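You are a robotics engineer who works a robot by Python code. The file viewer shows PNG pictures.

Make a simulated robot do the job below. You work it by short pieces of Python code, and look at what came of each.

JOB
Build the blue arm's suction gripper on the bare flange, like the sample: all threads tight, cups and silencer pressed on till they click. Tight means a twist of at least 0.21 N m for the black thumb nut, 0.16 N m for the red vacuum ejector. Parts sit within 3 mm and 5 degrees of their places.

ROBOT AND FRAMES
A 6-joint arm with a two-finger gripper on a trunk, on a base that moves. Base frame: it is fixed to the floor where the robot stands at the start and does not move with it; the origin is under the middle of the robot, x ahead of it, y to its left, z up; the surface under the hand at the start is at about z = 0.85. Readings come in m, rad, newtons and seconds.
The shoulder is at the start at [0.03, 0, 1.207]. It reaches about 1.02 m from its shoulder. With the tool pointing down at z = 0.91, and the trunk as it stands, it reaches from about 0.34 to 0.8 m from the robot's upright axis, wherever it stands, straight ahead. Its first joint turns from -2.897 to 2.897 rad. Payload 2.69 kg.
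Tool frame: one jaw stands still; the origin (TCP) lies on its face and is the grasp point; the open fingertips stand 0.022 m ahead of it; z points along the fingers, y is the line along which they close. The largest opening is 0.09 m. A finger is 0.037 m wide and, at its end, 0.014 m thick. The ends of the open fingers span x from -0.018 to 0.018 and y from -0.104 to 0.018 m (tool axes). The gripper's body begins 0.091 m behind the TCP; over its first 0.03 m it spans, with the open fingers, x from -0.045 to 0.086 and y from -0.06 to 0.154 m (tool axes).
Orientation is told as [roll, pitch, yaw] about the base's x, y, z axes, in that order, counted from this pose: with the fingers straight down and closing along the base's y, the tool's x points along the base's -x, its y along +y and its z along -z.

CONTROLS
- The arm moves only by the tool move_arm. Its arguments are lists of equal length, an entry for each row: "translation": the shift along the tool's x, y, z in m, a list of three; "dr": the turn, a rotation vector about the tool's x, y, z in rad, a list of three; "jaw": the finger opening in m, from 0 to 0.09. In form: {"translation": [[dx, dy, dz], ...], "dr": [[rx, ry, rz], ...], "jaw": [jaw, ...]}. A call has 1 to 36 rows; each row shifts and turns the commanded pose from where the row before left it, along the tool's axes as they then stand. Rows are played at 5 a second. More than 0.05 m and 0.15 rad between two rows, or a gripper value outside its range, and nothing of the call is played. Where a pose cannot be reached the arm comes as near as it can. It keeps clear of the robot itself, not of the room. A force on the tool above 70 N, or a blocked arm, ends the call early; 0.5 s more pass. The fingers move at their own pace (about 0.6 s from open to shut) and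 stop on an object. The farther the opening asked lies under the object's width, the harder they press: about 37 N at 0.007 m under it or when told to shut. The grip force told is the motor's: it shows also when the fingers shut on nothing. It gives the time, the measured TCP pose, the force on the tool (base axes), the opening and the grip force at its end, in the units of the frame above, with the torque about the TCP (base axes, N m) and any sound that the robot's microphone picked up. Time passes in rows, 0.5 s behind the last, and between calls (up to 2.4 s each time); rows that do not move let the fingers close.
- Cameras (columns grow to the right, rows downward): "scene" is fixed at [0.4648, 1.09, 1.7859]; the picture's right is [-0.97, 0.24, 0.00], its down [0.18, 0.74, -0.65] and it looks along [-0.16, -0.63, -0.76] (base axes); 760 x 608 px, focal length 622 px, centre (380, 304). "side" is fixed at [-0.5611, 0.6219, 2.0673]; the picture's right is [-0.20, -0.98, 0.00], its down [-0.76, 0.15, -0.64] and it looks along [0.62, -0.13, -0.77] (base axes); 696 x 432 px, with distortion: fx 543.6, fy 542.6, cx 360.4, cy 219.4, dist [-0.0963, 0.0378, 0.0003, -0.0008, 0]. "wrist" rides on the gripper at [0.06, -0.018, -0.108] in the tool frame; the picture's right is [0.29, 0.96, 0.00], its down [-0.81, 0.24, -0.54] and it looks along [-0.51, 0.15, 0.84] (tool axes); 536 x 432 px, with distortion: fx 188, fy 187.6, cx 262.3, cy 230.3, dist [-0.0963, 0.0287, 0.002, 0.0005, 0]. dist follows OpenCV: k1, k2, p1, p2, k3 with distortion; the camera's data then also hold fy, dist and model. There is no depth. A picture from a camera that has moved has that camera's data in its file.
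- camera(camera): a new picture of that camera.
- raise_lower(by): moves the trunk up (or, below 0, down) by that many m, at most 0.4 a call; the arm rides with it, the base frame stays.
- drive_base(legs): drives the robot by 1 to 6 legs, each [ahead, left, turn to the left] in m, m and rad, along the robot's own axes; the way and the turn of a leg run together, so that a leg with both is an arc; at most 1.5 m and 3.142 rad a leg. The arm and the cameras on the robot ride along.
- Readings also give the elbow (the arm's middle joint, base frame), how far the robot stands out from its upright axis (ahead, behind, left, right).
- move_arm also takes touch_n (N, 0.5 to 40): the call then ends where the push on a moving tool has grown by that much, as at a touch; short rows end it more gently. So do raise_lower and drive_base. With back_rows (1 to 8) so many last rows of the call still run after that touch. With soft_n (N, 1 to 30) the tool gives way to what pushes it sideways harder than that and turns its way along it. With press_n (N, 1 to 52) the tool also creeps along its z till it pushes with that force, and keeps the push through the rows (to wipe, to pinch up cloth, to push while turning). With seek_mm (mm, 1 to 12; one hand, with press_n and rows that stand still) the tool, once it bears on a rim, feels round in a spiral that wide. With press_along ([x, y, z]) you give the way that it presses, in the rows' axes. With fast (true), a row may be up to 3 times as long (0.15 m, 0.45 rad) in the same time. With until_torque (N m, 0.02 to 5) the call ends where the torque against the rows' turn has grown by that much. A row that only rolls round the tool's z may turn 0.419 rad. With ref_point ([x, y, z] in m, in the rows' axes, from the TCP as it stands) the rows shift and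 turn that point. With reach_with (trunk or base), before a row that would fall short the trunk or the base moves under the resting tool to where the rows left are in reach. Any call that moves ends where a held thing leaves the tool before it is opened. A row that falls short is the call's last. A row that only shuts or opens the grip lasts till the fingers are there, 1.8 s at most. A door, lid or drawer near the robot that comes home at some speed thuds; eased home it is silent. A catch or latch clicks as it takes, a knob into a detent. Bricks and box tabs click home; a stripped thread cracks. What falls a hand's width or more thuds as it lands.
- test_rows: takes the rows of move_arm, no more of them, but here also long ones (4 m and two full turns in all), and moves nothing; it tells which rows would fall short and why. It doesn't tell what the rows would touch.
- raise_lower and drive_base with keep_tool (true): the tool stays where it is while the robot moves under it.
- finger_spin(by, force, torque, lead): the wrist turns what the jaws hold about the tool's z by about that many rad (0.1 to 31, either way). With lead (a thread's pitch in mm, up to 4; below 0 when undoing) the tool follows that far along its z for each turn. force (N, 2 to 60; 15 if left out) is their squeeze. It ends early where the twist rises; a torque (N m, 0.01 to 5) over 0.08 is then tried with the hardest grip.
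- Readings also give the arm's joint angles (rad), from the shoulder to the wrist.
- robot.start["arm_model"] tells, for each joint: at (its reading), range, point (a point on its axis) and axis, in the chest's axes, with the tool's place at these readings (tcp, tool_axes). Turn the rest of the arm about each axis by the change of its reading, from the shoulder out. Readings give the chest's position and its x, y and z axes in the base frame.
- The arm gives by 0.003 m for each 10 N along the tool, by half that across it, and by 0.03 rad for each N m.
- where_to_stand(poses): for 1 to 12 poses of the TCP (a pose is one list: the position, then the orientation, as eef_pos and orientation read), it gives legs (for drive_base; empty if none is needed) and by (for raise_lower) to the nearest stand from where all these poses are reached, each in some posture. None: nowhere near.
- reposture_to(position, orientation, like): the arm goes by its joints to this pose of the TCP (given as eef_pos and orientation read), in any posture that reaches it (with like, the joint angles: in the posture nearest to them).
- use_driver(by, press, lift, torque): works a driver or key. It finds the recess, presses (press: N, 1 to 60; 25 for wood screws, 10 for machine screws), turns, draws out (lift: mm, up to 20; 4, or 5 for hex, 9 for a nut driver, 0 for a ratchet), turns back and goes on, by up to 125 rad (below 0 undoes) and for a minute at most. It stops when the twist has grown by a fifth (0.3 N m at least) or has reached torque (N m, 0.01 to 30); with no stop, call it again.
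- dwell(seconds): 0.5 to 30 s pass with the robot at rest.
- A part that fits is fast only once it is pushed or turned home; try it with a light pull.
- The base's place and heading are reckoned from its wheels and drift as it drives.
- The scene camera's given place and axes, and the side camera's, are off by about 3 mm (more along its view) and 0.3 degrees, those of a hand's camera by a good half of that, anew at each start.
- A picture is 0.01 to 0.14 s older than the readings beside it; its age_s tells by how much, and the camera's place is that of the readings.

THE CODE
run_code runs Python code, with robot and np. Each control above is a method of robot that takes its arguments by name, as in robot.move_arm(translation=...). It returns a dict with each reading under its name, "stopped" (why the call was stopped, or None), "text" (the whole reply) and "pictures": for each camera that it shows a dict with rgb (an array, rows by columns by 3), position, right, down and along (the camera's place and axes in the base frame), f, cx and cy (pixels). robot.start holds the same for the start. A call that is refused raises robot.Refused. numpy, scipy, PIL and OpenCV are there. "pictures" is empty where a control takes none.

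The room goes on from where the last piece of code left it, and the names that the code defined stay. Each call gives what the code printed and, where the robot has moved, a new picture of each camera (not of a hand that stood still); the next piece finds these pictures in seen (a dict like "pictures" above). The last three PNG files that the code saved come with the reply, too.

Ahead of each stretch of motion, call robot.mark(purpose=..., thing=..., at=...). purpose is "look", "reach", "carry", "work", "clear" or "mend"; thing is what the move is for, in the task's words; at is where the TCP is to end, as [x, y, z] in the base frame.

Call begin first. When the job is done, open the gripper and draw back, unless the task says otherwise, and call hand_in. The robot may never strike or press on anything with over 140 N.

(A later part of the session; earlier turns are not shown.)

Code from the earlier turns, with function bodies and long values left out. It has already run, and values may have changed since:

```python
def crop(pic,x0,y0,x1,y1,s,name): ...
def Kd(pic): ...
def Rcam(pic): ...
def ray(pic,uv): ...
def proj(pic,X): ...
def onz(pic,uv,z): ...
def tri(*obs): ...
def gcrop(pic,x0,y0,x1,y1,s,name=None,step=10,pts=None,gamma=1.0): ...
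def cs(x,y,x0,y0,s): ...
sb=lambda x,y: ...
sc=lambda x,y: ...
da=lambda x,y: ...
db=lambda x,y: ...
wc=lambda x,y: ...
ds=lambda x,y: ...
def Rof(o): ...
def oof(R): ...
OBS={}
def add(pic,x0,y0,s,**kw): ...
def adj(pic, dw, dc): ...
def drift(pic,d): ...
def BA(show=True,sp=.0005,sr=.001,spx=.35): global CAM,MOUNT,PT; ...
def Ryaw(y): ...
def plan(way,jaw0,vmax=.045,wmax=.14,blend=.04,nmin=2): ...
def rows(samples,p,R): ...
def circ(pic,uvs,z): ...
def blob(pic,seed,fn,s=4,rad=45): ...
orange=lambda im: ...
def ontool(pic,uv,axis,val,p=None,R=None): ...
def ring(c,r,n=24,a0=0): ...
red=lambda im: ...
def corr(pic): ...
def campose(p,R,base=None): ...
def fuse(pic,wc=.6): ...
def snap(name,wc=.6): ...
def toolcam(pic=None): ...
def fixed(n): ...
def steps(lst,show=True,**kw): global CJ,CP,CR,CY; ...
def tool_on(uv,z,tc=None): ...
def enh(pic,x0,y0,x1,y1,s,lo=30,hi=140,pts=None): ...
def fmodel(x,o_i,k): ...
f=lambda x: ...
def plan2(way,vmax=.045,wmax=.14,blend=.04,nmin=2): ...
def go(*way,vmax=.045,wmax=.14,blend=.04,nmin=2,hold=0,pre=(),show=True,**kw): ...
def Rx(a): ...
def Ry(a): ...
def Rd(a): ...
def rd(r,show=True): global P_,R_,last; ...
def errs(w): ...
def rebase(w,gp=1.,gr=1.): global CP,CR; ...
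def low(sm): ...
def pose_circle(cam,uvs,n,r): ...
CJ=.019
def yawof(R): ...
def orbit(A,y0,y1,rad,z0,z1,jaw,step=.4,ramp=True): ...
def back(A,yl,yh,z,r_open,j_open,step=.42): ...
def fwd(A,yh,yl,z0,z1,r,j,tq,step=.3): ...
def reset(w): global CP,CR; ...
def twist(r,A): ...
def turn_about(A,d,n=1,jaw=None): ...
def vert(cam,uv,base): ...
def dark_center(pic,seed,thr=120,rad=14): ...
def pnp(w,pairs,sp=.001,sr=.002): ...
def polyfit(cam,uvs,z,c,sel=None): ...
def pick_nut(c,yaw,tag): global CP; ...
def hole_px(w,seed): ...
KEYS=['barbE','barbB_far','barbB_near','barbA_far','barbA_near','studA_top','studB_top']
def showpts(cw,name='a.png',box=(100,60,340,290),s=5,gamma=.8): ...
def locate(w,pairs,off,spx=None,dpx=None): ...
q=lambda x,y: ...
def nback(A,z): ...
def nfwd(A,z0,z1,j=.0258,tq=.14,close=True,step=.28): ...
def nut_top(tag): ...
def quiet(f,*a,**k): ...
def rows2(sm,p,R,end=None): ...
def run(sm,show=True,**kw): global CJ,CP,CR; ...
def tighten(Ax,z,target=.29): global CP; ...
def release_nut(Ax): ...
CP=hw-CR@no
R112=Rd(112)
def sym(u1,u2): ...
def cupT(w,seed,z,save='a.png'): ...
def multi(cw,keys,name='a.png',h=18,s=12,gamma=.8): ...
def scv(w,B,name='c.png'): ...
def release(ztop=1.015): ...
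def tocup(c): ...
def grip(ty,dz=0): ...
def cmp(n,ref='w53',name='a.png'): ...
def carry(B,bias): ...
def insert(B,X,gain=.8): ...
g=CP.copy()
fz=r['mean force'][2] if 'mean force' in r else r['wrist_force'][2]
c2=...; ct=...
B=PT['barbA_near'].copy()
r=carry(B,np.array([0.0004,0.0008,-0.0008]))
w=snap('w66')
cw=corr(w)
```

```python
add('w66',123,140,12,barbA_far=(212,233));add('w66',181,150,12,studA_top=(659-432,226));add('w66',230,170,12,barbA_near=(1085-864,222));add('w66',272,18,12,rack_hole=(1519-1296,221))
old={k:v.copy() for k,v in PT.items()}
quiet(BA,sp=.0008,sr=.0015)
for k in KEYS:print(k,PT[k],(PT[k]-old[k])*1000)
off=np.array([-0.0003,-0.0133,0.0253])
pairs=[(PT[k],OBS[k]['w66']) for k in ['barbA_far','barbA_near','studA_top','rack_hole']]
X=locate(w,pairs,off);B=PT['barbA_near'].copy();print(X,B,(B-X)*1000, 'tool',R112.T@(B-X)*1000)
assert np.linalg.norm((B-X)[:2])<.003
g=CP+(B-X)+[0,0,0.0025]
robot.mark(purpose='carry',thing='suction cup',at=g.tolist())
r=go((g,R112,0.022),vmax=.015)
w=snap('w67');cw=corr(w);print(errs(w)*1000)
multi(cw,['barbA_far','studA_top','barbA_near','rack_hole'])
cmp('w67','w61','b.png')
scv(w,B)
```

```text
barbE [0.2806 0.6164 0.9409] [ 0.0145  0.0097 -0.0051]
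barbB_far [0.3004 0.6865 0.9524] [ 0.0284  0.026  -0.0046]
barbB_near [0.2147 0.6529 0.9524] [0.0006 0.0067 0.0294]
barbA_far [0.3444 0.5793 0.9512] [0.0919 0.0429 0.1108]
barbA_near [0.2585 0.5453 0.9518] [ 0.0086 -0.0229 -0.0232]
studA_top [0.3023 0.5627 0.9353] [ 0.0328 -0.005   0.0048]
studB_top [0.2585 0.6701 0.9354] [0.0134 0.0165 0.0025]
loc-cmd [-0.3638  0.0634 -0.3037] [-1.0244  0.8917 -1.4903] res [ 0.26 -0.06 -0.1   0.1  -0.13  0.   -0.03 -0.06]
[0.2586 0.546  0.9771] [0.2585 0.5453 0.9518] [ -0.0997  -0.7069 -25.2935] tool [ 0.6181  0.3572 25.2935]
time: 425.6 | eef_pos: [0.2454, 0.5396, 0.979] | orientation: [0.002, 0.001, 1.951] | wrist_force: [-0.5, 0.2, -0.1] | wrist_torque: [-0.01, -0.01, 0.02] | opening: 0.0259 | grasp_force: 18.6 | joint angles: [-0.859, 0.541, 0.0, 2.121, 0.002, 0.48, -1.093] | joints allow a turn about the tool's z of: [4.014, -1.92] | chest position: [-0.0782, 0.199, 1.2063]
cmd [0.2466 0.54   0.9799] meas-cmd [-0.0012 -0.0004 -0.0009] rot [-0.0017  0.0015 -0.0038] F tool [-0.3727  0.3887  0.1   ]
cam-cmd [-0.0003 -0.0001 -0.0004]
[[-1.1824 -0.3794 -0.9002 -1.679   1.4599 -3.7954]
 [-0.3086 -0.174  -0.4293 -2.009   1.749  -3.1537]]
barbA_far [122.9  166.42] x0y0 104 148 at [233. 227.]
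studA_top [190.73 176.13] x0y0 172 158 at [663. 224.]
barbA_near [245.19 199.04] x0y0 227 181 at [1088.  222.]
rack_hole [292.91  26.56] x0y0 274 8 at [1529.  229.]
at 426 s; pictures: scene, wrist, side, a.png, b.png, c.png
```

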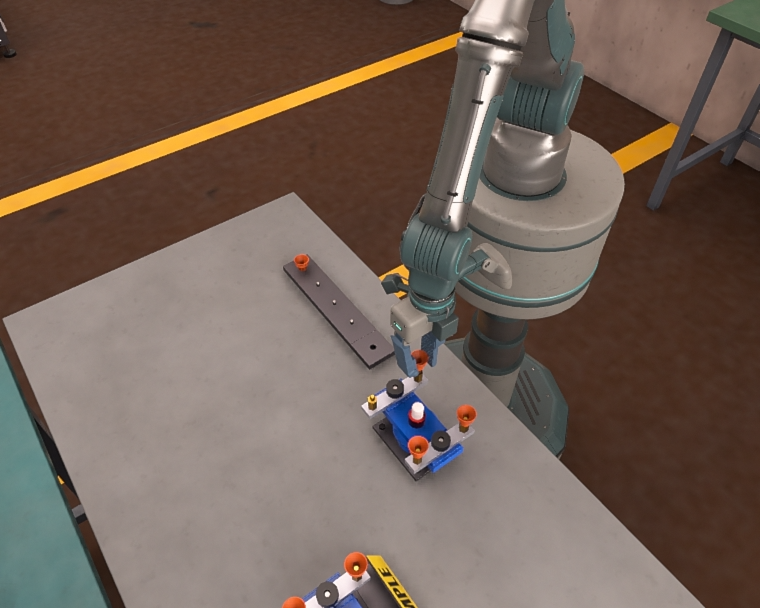

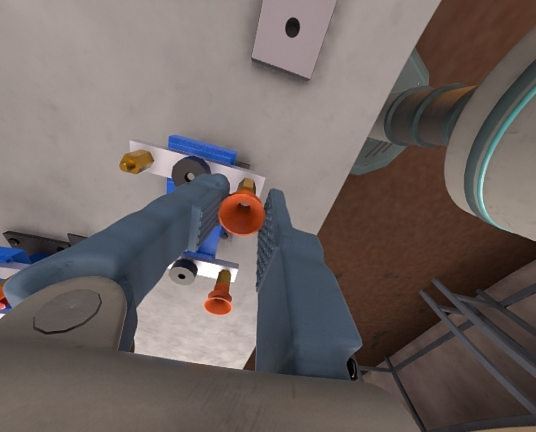

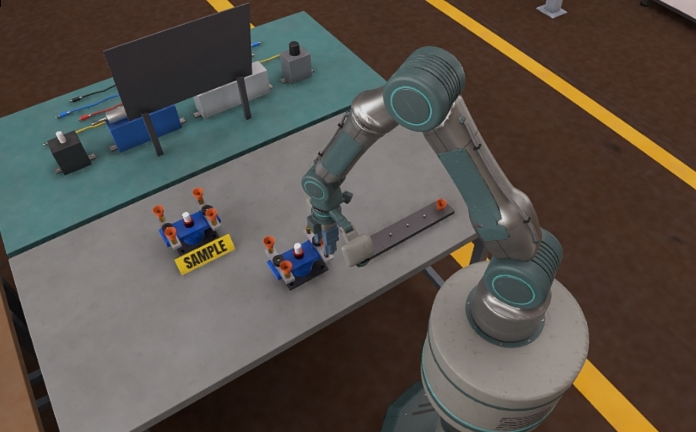

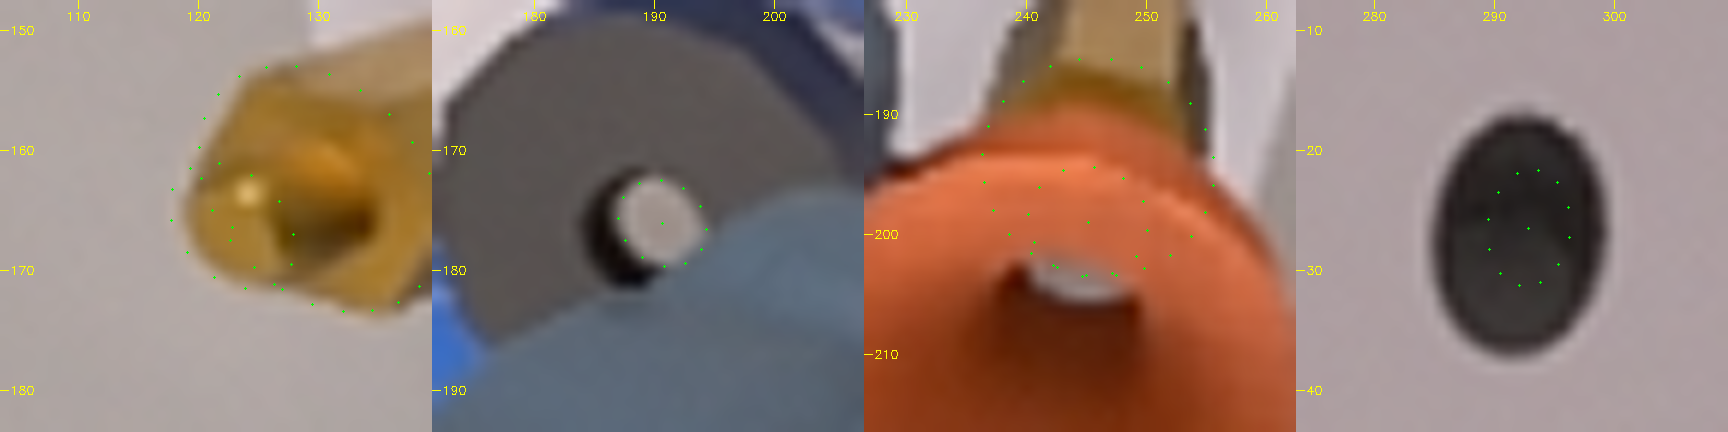

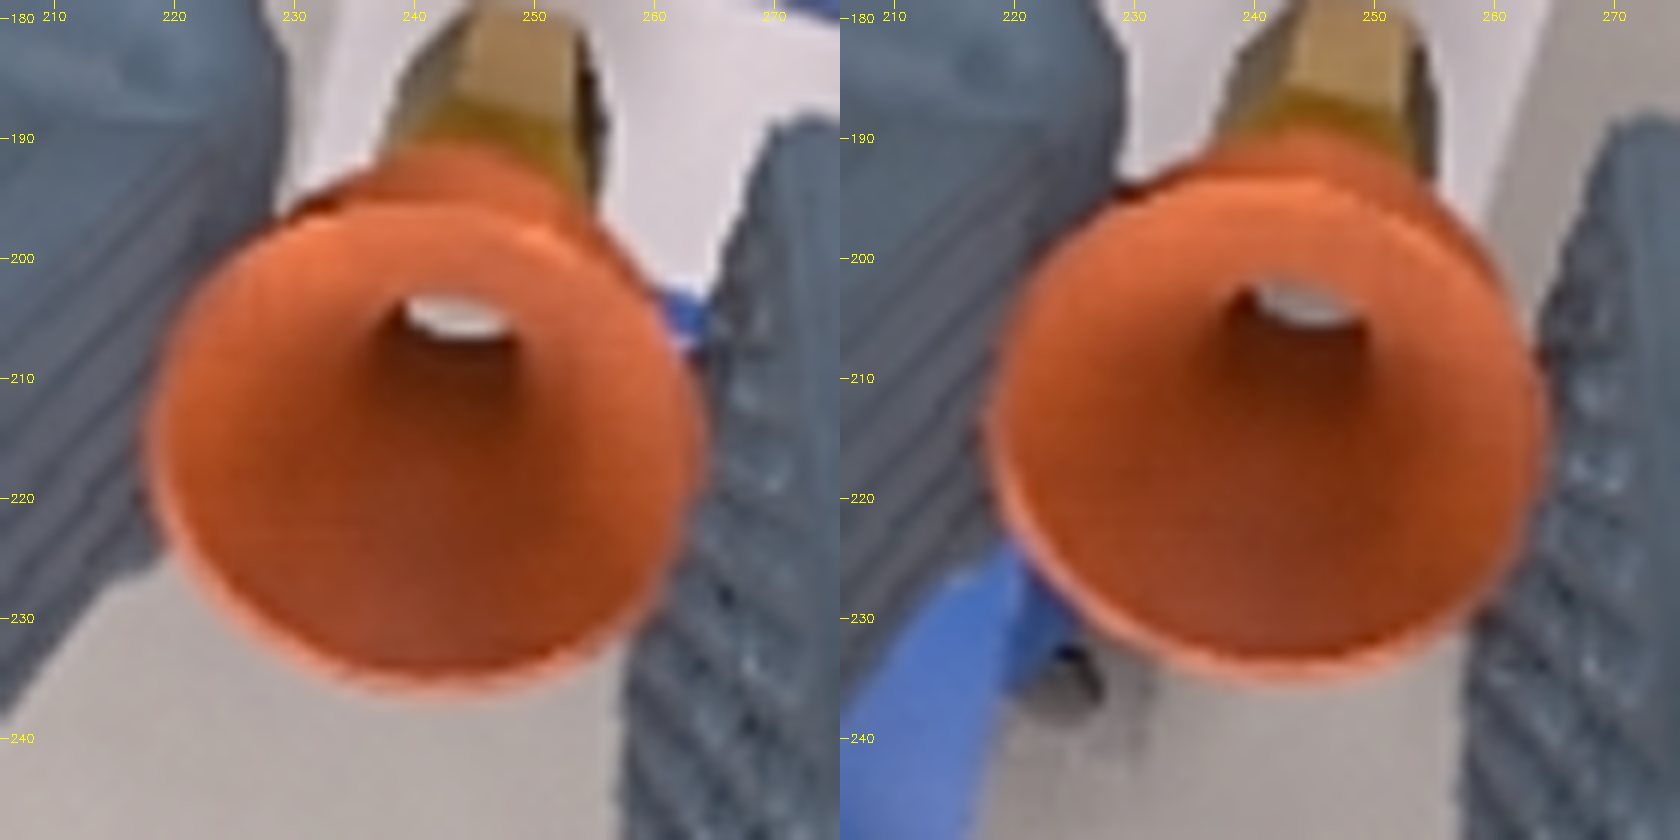

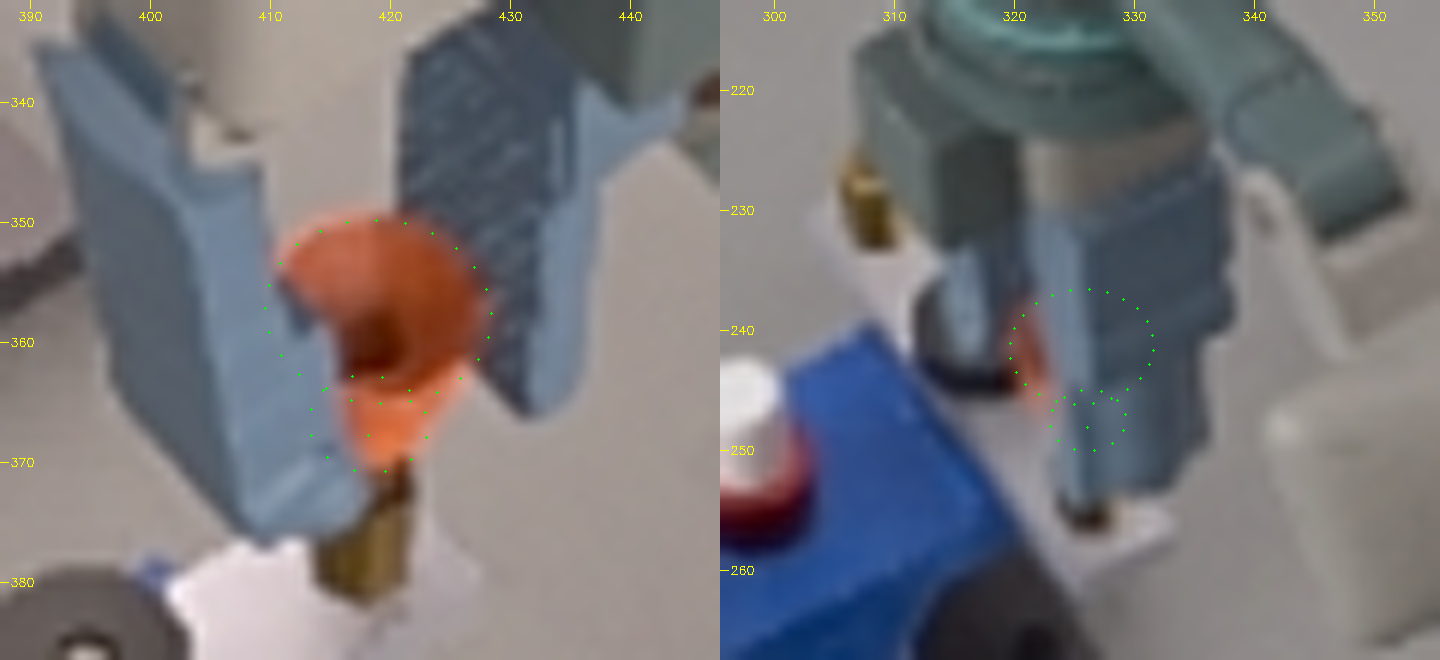

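```python
pairs=[(PT['barbA_far'],cs(229,228,104,148,12)),(PT['studA_top'],cs(659-432,221,172,158,12)),(PT['rack_hole'],cs(1519-1296,236,274,8,12))]
X=locate(w,pairs,off);print((B-X)*1000,R112.T@(B-X)*1000)
assert np.linalg.norm((B-X)[:2])<.0015
r=insert(B,X)
if P_[2]<0.971:
    g=CP.copy()
    r=run([(g-[0,0,.0018],R112,0.022)]+[(g-[0,0,.0032],R112,0.022)]*3)
w=snap('w68');cw=corr(w);print(errs(w)*1000)
cmp('w68','w63','b.png')
scv(w,B)
```

```text
loc-cmd [-0.6512 -0.4774  0.2526] [-1.4916  0.63   -1.4404] res [ 0.09 -0.08 -0.11  0.18  0.05 -0.08]
[ 0.328   0.5511 -3.0505] [-0.3881 -0.5106  3.0505]
time: 428.1 | eef_pos: [0.2458, 0.5399, 0.9677] | orientation: [-0.003, 0.002, 1.951] | wrist_force: [-2.3, 0.8, -1.9] | wrist_torque: [0.09, -0.16, -0.01] | opening: 0.0259 | grasp_force: 17.7 | joint angles: [-0.86, 0.567, 0.0, 2.122, -0.005, 0.447, -1.087] | joints allow a turn about the tool's z of: [4.014, -1.92] | chest position: [-0.0786, 0.1992, 1.2063] | heard: snap | stopped in row 10: the force on the tool changed by as much as was asked; the commanded pose now lies on the row's line, as far along as the tool got
cmd [0.2468 0.5404 0.9648] meas-cmd [-0.001  -0.0005  0.0029] rot [-0.0007 -0.0036 -0.0038] F tool [-1.6034  1.8328  1.9001]
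time: 429.0 | eef_pos: [0.2456, 0.5399, 0.9676] | orientation: [-0.005, 0.002, 1.951] | wrist_force: [-1.1, 1.2, 6.2] | mean force: [-0.9, 1.59, 5.9] | wrist_torque: [0.11, -0.18, 0.02] | opening: 0.0259 | grasp_force: 18.2 | joint angles: [-0.86, 0.567, 0.0, 2.124, -0.005, 0.443, -1.086] | joints allow a turn about the tool's z of: [4.014, -1.92] | chest position: [-0.0787, 0.1989, 1.2064]
cmd [0.2468 0.5404 0.9642] meas-cmd [-0.0012 -0.0005  0.0034] rot [ 0.     -0.0054 -0.0038] F tool [-1.5248  0.5705 -6.2   ]
cam-cmd [-0.0017 -0.0005  0.0038]
[[-1.2405 -0.5075  3.4     0.0032 -5.4082 -3.7894]
 [-1.3283 -0.2488  3.8136  2.0453 -4.882  -3.5595]]
at 429 s; pictures: scene, wrist, side, b.png, c.png
```

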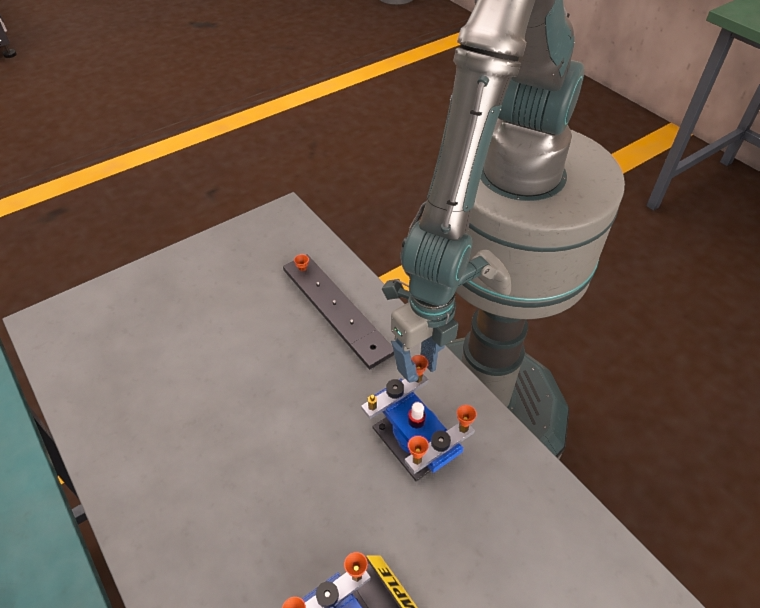

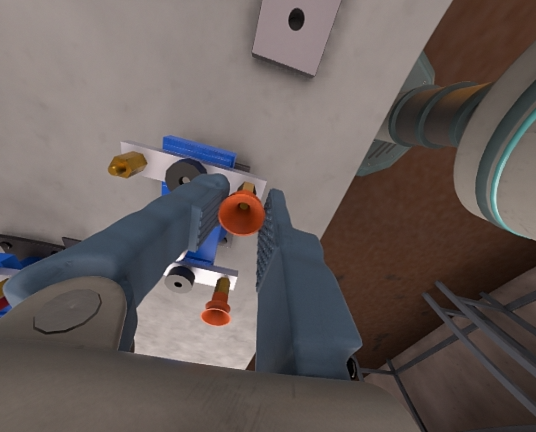

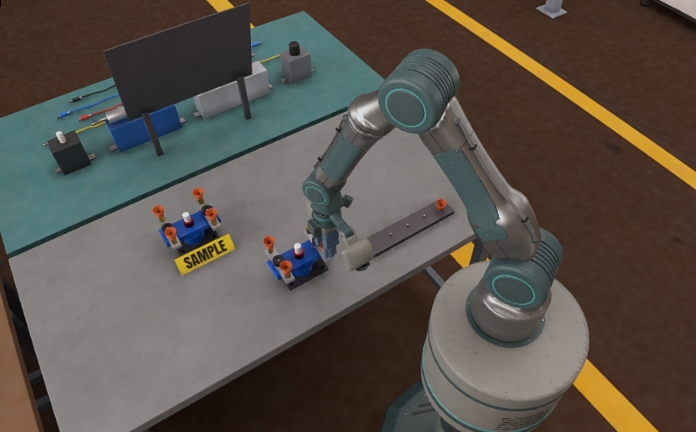

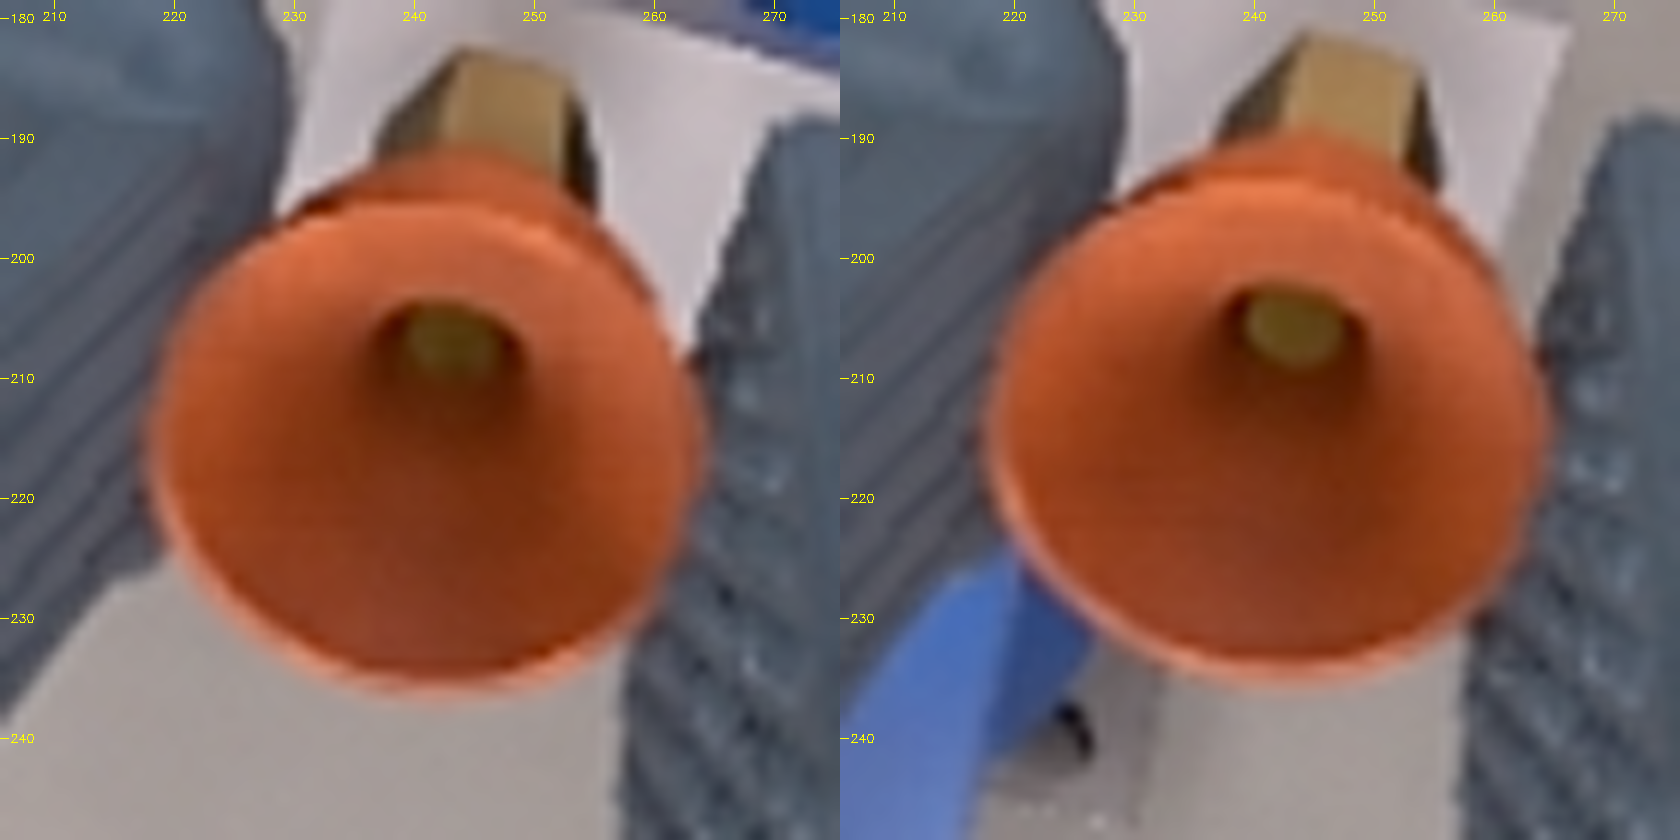

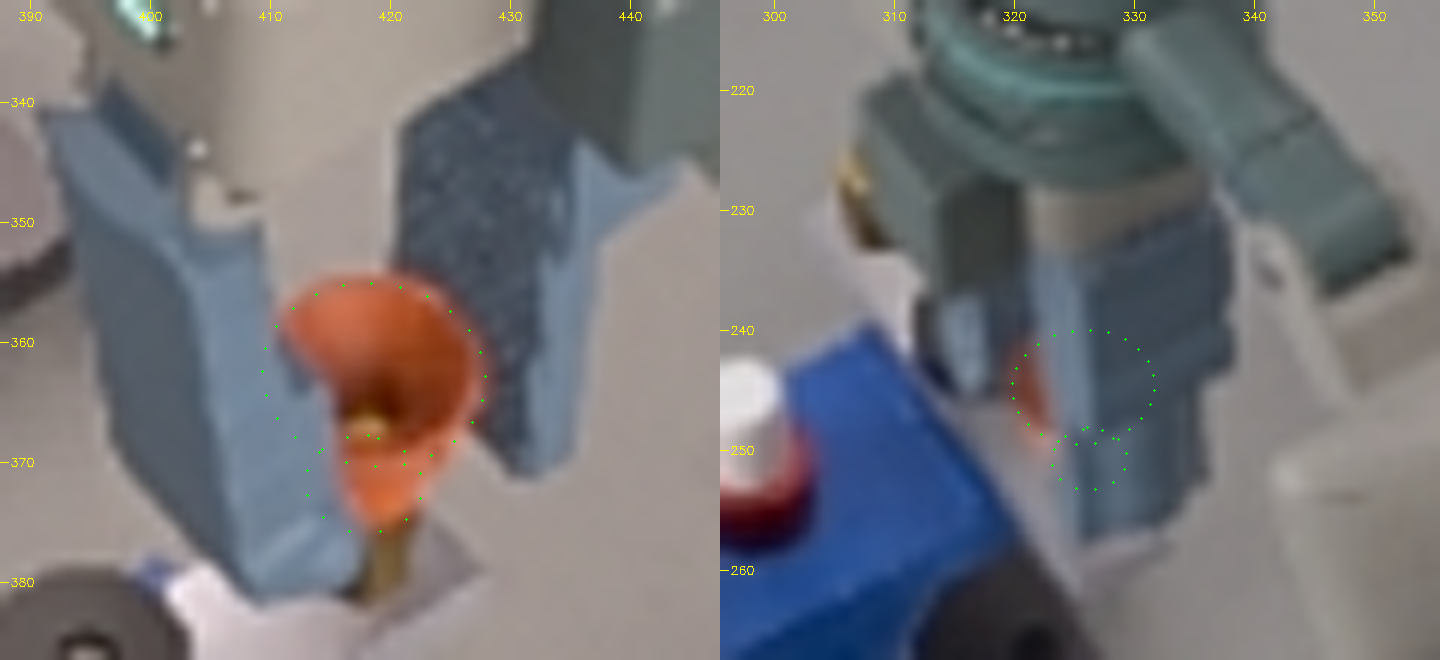

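```python
robot.mark(purpose='work',thing='suction cup',at=[g[0],g[1],0.9681])
r=run([(np.r_[g[:2],0.9681],R112,0.022)]*3)
fz=r['mean force'][2]
if fz<-1.3 and 'heard' not in r['text']:
    release()
    c1=np.array([0.4008,0.1910,0.8885])
    tocup(c1)
    w=snap('w69');cw=corr(w);print(errs(w)*1000)
    ct=cupT(w,proj(cw,c1)+[0,8],0.8885)
    S=fixed('scene');u=proj(S,B).astype(int);gcrop(S,u[0]-30,u[1]-35,u[0]+30,u[1]+20,12,'b.png',10,pts=proj(S,np.r_[ring(B-[0,0,.009],.008,12),ring(B+[0,0,.017],.015),[B]]),gamma=.8);
```

```text
time: 429.7 | eef_pos: [0.2456, 0.5398, 0.9676] | orientation: [-0.006, -0.002, 1.953] | wrist_force: [1.3, 2.5, -5.4] | mean force: [0.21, 2.22, -4.83] | wrist_torque: [0.1, -0.23, -0.03] | opening: 0.0259 | grasp_force: 18.3 | joint angles: [-0.86, 0.564, 0.0, 2.128, -0.003, 0.442, -1.087] | joints allow a turn about the tool's z of: [4.014, -1.92] | chest position: [-0.078, 0.2003, 1.2061]
cmd [0.2468 0.5404 0.9681] meas-cmd [-0.0012 -0.0006 -0.0005] rot [ 0.0041 -0.0048 -0.0018] F tool [-1.8308 -2.142   5.4   ]
time: 432.3 | eef_pos: [0.2428, 0.5377, 1.0174] | orientation: [-0.004, 0.001, 1.951] | wrist_force: [-0.2, 0.2, 0.4] | wrist_torque: [0.01, 0.01, -0.03] | opening: 0.0404 | grasp_force: 0.1 | joint angles: [-0.864, 0.456, 0.0, 2.128, -0.005, 0.553, -1.084] | joints allow a turn about the tool's z of: [4.014, -1.92] | chest position: [-0.0781, 0.1983, 1.2059]
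cmd [0.2431 0.5389 1.015 ] meas-cmd [-0.0003 -0.0012  0.0024] rot [ 0.0006 -0.0041 -0.0038] F tool [-0.2604  0.1105 -0.4   ]
[[0.2496 0.5225 1.015 ]
 [0.2626 0.4897 1.015 ]
 [0.2789 0.4487 1.015 ]
 [0.2951 0.4077 1.015 ]
 [0.3113 0.3667 1.015 ]
 [0.3276 0.3257 1.015 ]
 [0.3438 0.2846 1.015 ]
 [0.36   0.2437 1.0142]
 [0.3753 0.2051 1.001 ]
 [0.3833 0.185  0.9641]
 [0.3836 0.1841 0.9263]
 [0.3836 0.1841 0.9011]
 [0.3836 0.1841 0.8885]]
time: 435.9 | eef_pos: [0.3809, 0.1813, 0.8904] | orientation: [-0.004, 0.001, 1.951] | wrist_force: [0.2, -0.1, -0.2] | wrist_torque: [-0.01, 0.01, 0.01] | opening: 0.0404 | grasp_force: 0.1 | joint angles: [0.033, 0.726, 0.0, 2.171, 0.007, 0.239, -1.991] | joints allow a turn about the tool's z of: [4.887, -1.047] | chest position: [-0.0771, 0.1964, 1.2058]
cmd [0.3837 0.1841 0.8885] meas-cmd [-0.0028 -0.0028  0.0019] rot [ 0.0006 -0.0041 -0.0038] F tool [ 0.1676 -0.148   0.2   ]
cam-cmd [-0.0013 -0.0015  0.0014]
[[-2.7783 -2.8256  1.9051  0.5582 -4.1074 -3.7924]
 [-1.0136 -1.4377  1.3477 -0.3295 -3.6871 -3.1981]]
cup [0.402  0.1912 0.8885] 0.01478060675640616 0.0001375433384002476 n 88 129 tool [-0.0002 -0.0207  0.0007]
at 436 s; pictures: scene, wrist, side, a.png, b.png
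```

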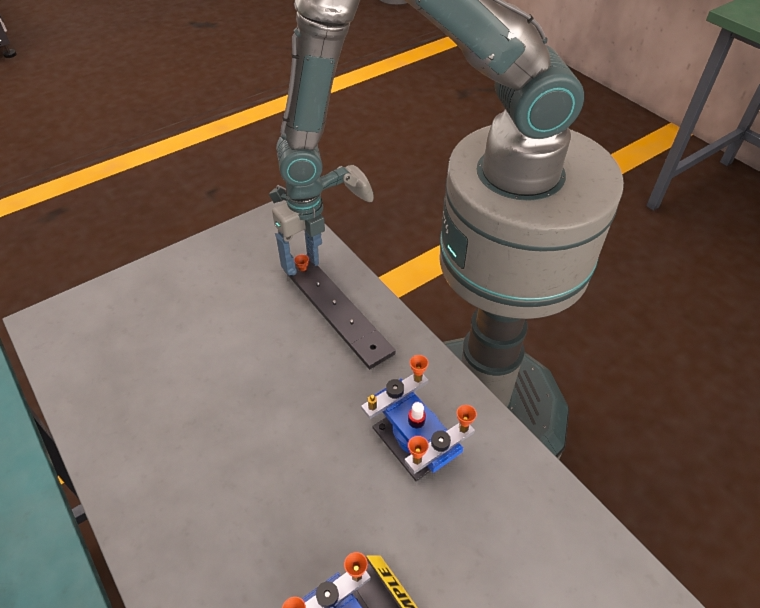

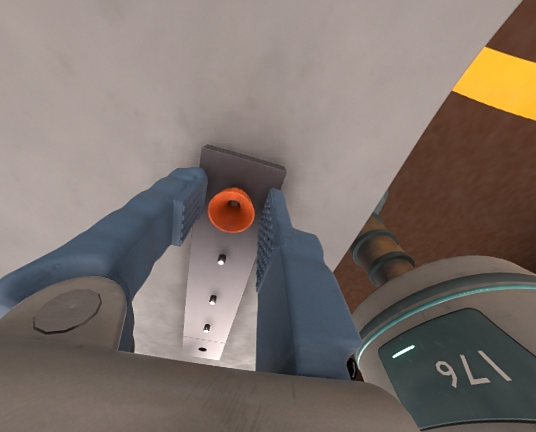

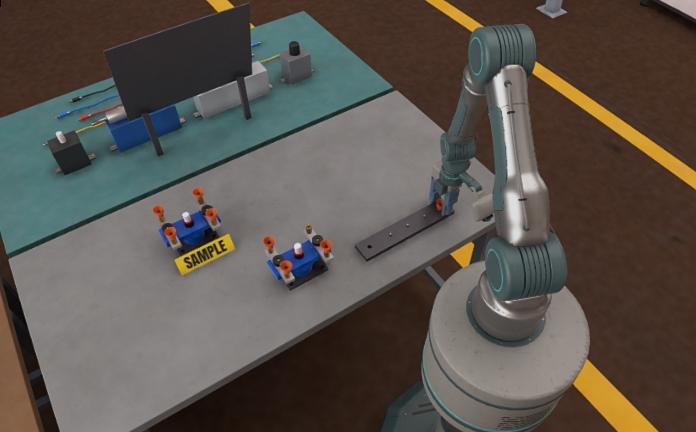

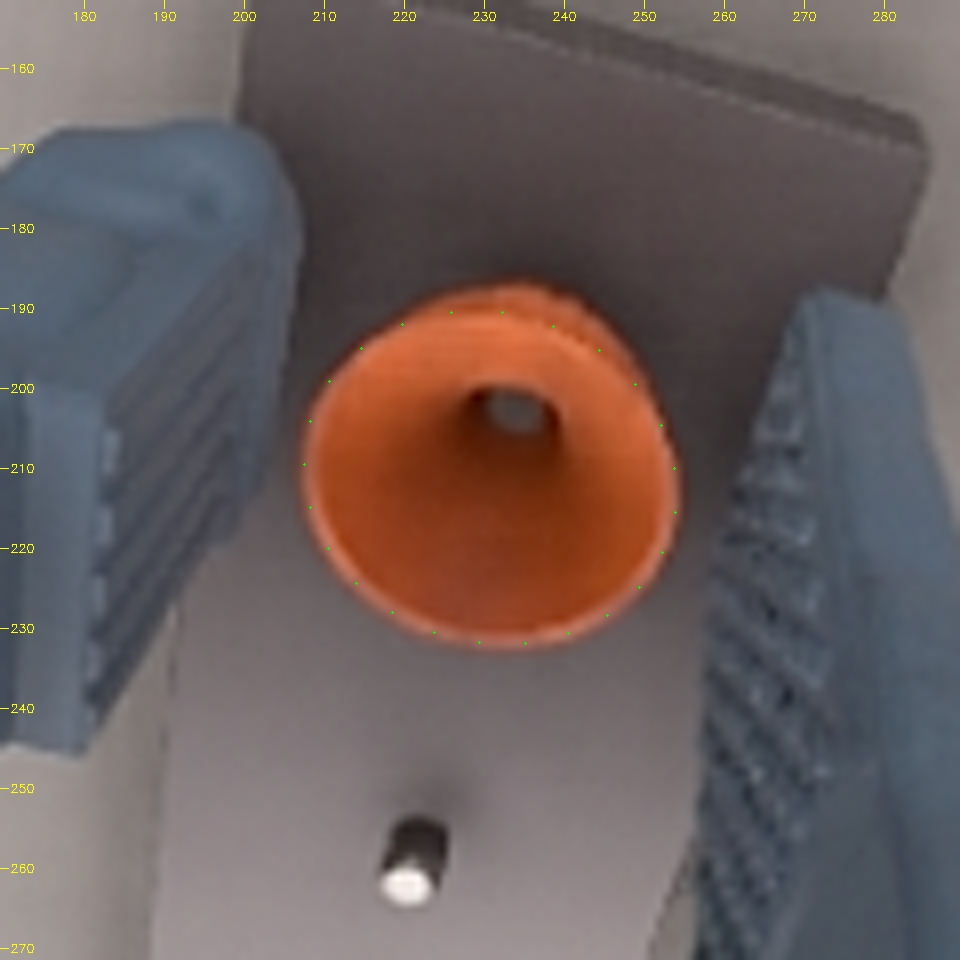

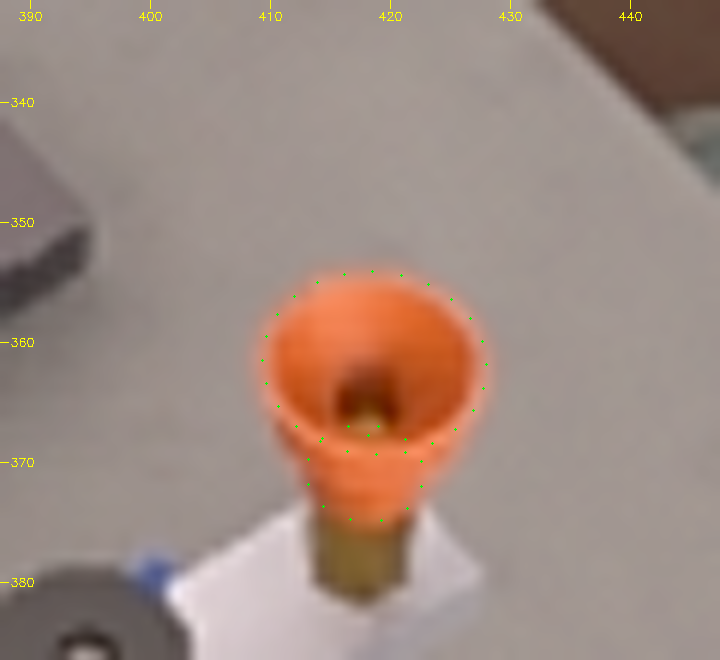

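```python
r=grip(ct[2][1]-0.0005,-0.0007)
w=snap('w70');cw=corr(w);print(errs(w)*1000)
cupT(w,proj(cw,c1)+[0,8],0.8885,None)
cmp('w70')
```

```text
time: 437.1 | eef_pos: [0.3877, 0.1856, 0.8899] | orientation: [0.0, -0.001, 1.952] | wrist_force: [0.7, 0.4, -0.1] | mean force: [-0.2, -0.29, -0.18] | wrist_torque: [0.04, -0.06, 0.01] | opening: 0.0263 | grasp_force: 22.0 | joint angles: [0.026, 0.733, 0.0, 2.15, 0.005, 0.255, -1.981] | joints allow a turn about the tool's z of: [4.887, -1.047] | chest position: [-0.077, 0.1965, 1.2058]
cmd [0.3895 0.1865 0.8878] meas-cmd [-0.0018 -0.0009  0.0021] rot [ 0.0009  0.0004 -0.0028] F tool [-0.1086 -0.7989  0.1   ]
cam-cmd [-0.0015 -0.0016  0.0025]
[[-1.8195 -0.8858  2.1052  0.9223  0.3503 -2.7944]
 [-1.4064 -1.5773  2.518   0.6768 -0.5535 -0.9075]]
cup [0.4023 0.1907 0.8885] 0.014341764041588094 0.00016109479877328346 n 77 125 tool [ 0.0006 -0.0142  0.0002]
at 437 s; pictures: scene, wrist, side, a.png
```

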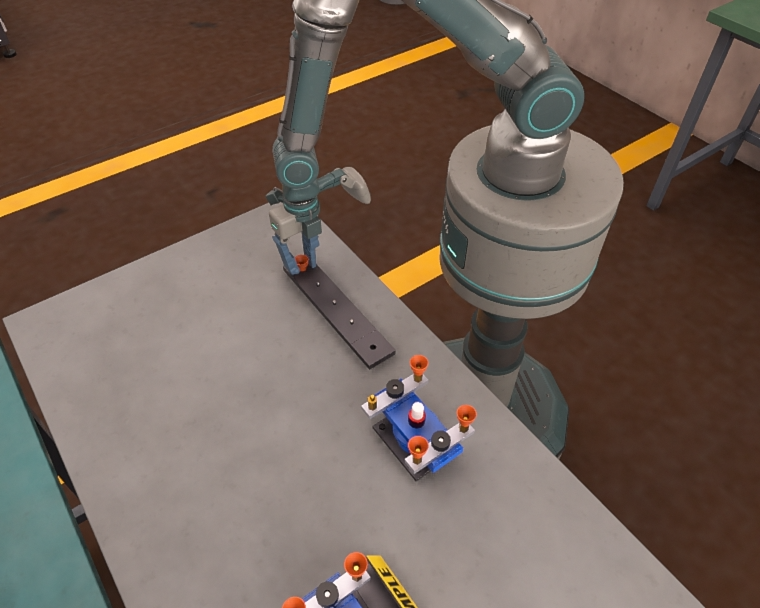

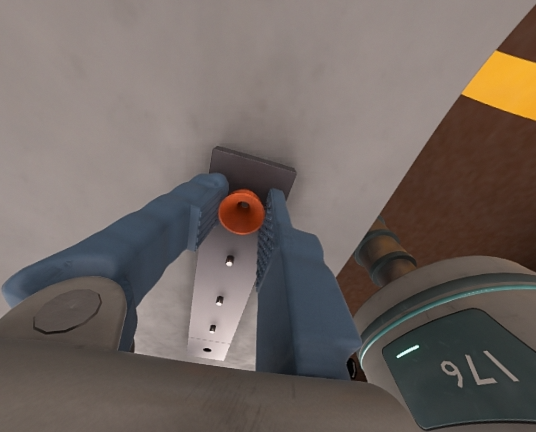

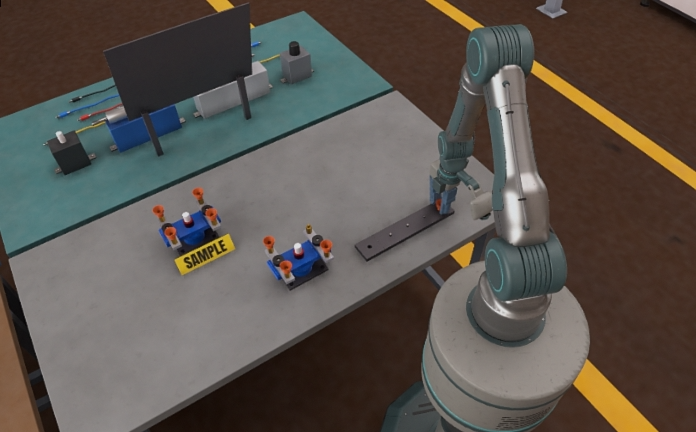

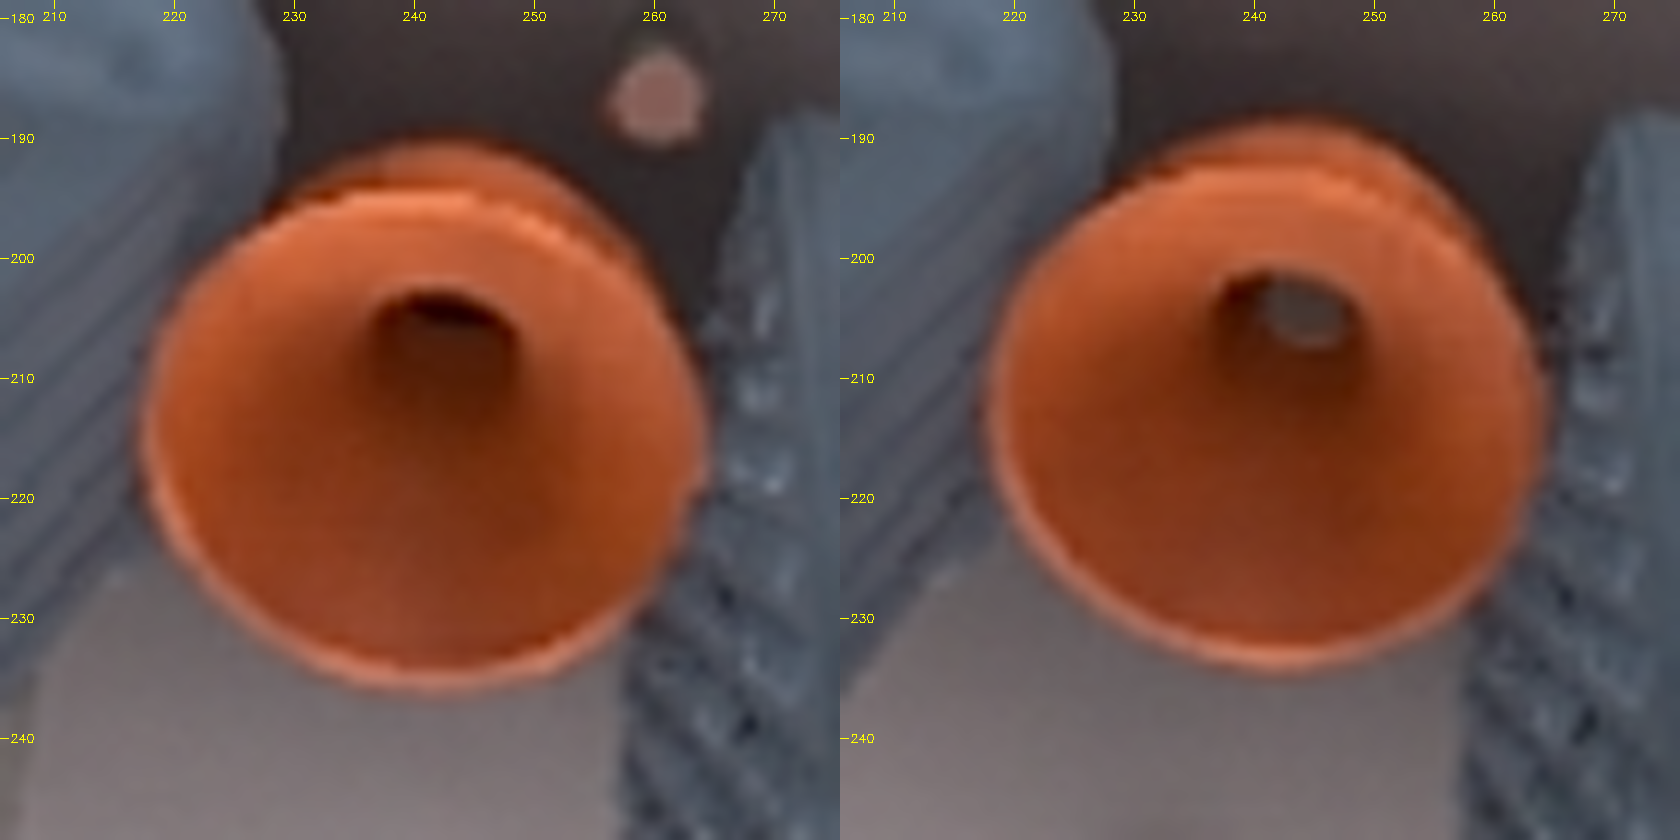

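```python
off=np.array([0.0,-0.0140,0.026])
B=PT['barbA_far'].copy();B[2]=0.952
hv=B+[0,0,0.026]-R112@off+np.array([0.0005,0.0005,-0.0005])
robot.mark(purpose='carry',thing='suction cup',at=hv.tolist())
r=go((np.r_[CP[:2],1.02],R112,CJ),(np.r_[hv[:2],1.025],R112,CJ),(hv,R112,CJ),vmax=.04,blend=.07,pre=[(CP+[0,0,d],R112,CJ) for d in (.002,.005,.009,.016)])
w=snap('w71');cw=corr(w);print(errs(w)*1000)
multi(cw,['barbA_far','studA_top','barbA_near','rack_hole'])
cmp('w71','w54','b.png')
scv(w,B)
```

```text
time: 442.0 | eef_pos: [0.3331, 0.574, 1.0037] | orientation: [0.0, 0.001, 1.952] | wrist_force: [-0.5, 0.6, 0.1] | wrist_torque: [-0.01, 0.0, 0.0] | opening: 0.0263 | grasp_force: 22.1 | joint angles: [-0.778, 0.623, 0.0, 1.845, 0.0, 0.67, -1.173] | joints allow a turn about the tool's z of: [4.189, -1.745] | chest position: [-0.0783, 0.1981, 1.2056]
cmd [0.3319 0.5746 1.0035] meas-cmd [ 0.0012 -0.0006  0.0002] rot [-0.0009 -0.0004 -0.0028] F tool [-0.7436  0.2388 -0.1   ]
cam-cmd [ 0.     -0.0017  0.0006]
[[ 1.1618 -0.5754  0.2018 -0.9331 -0.3964 -2.7944]
 [ 0.077  -1.6339  0.5835 -0.597   0.253  -2.7317]]
barbA_far [247.48 187.91] x0y0 229 169 at [228. 233.]
studA_top [293.01 195.27] x0y0 275 177 at [654. 225.]
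barbA_near [340.79 215.52] x0y0 322 197 at [1095.  228.]
rack_hole [370.54  72.9 ] x0y0 352 54 at [1525.  233.]
at 442 s; pictures: scene, wrist, side, a.png, b.png, c.png
```

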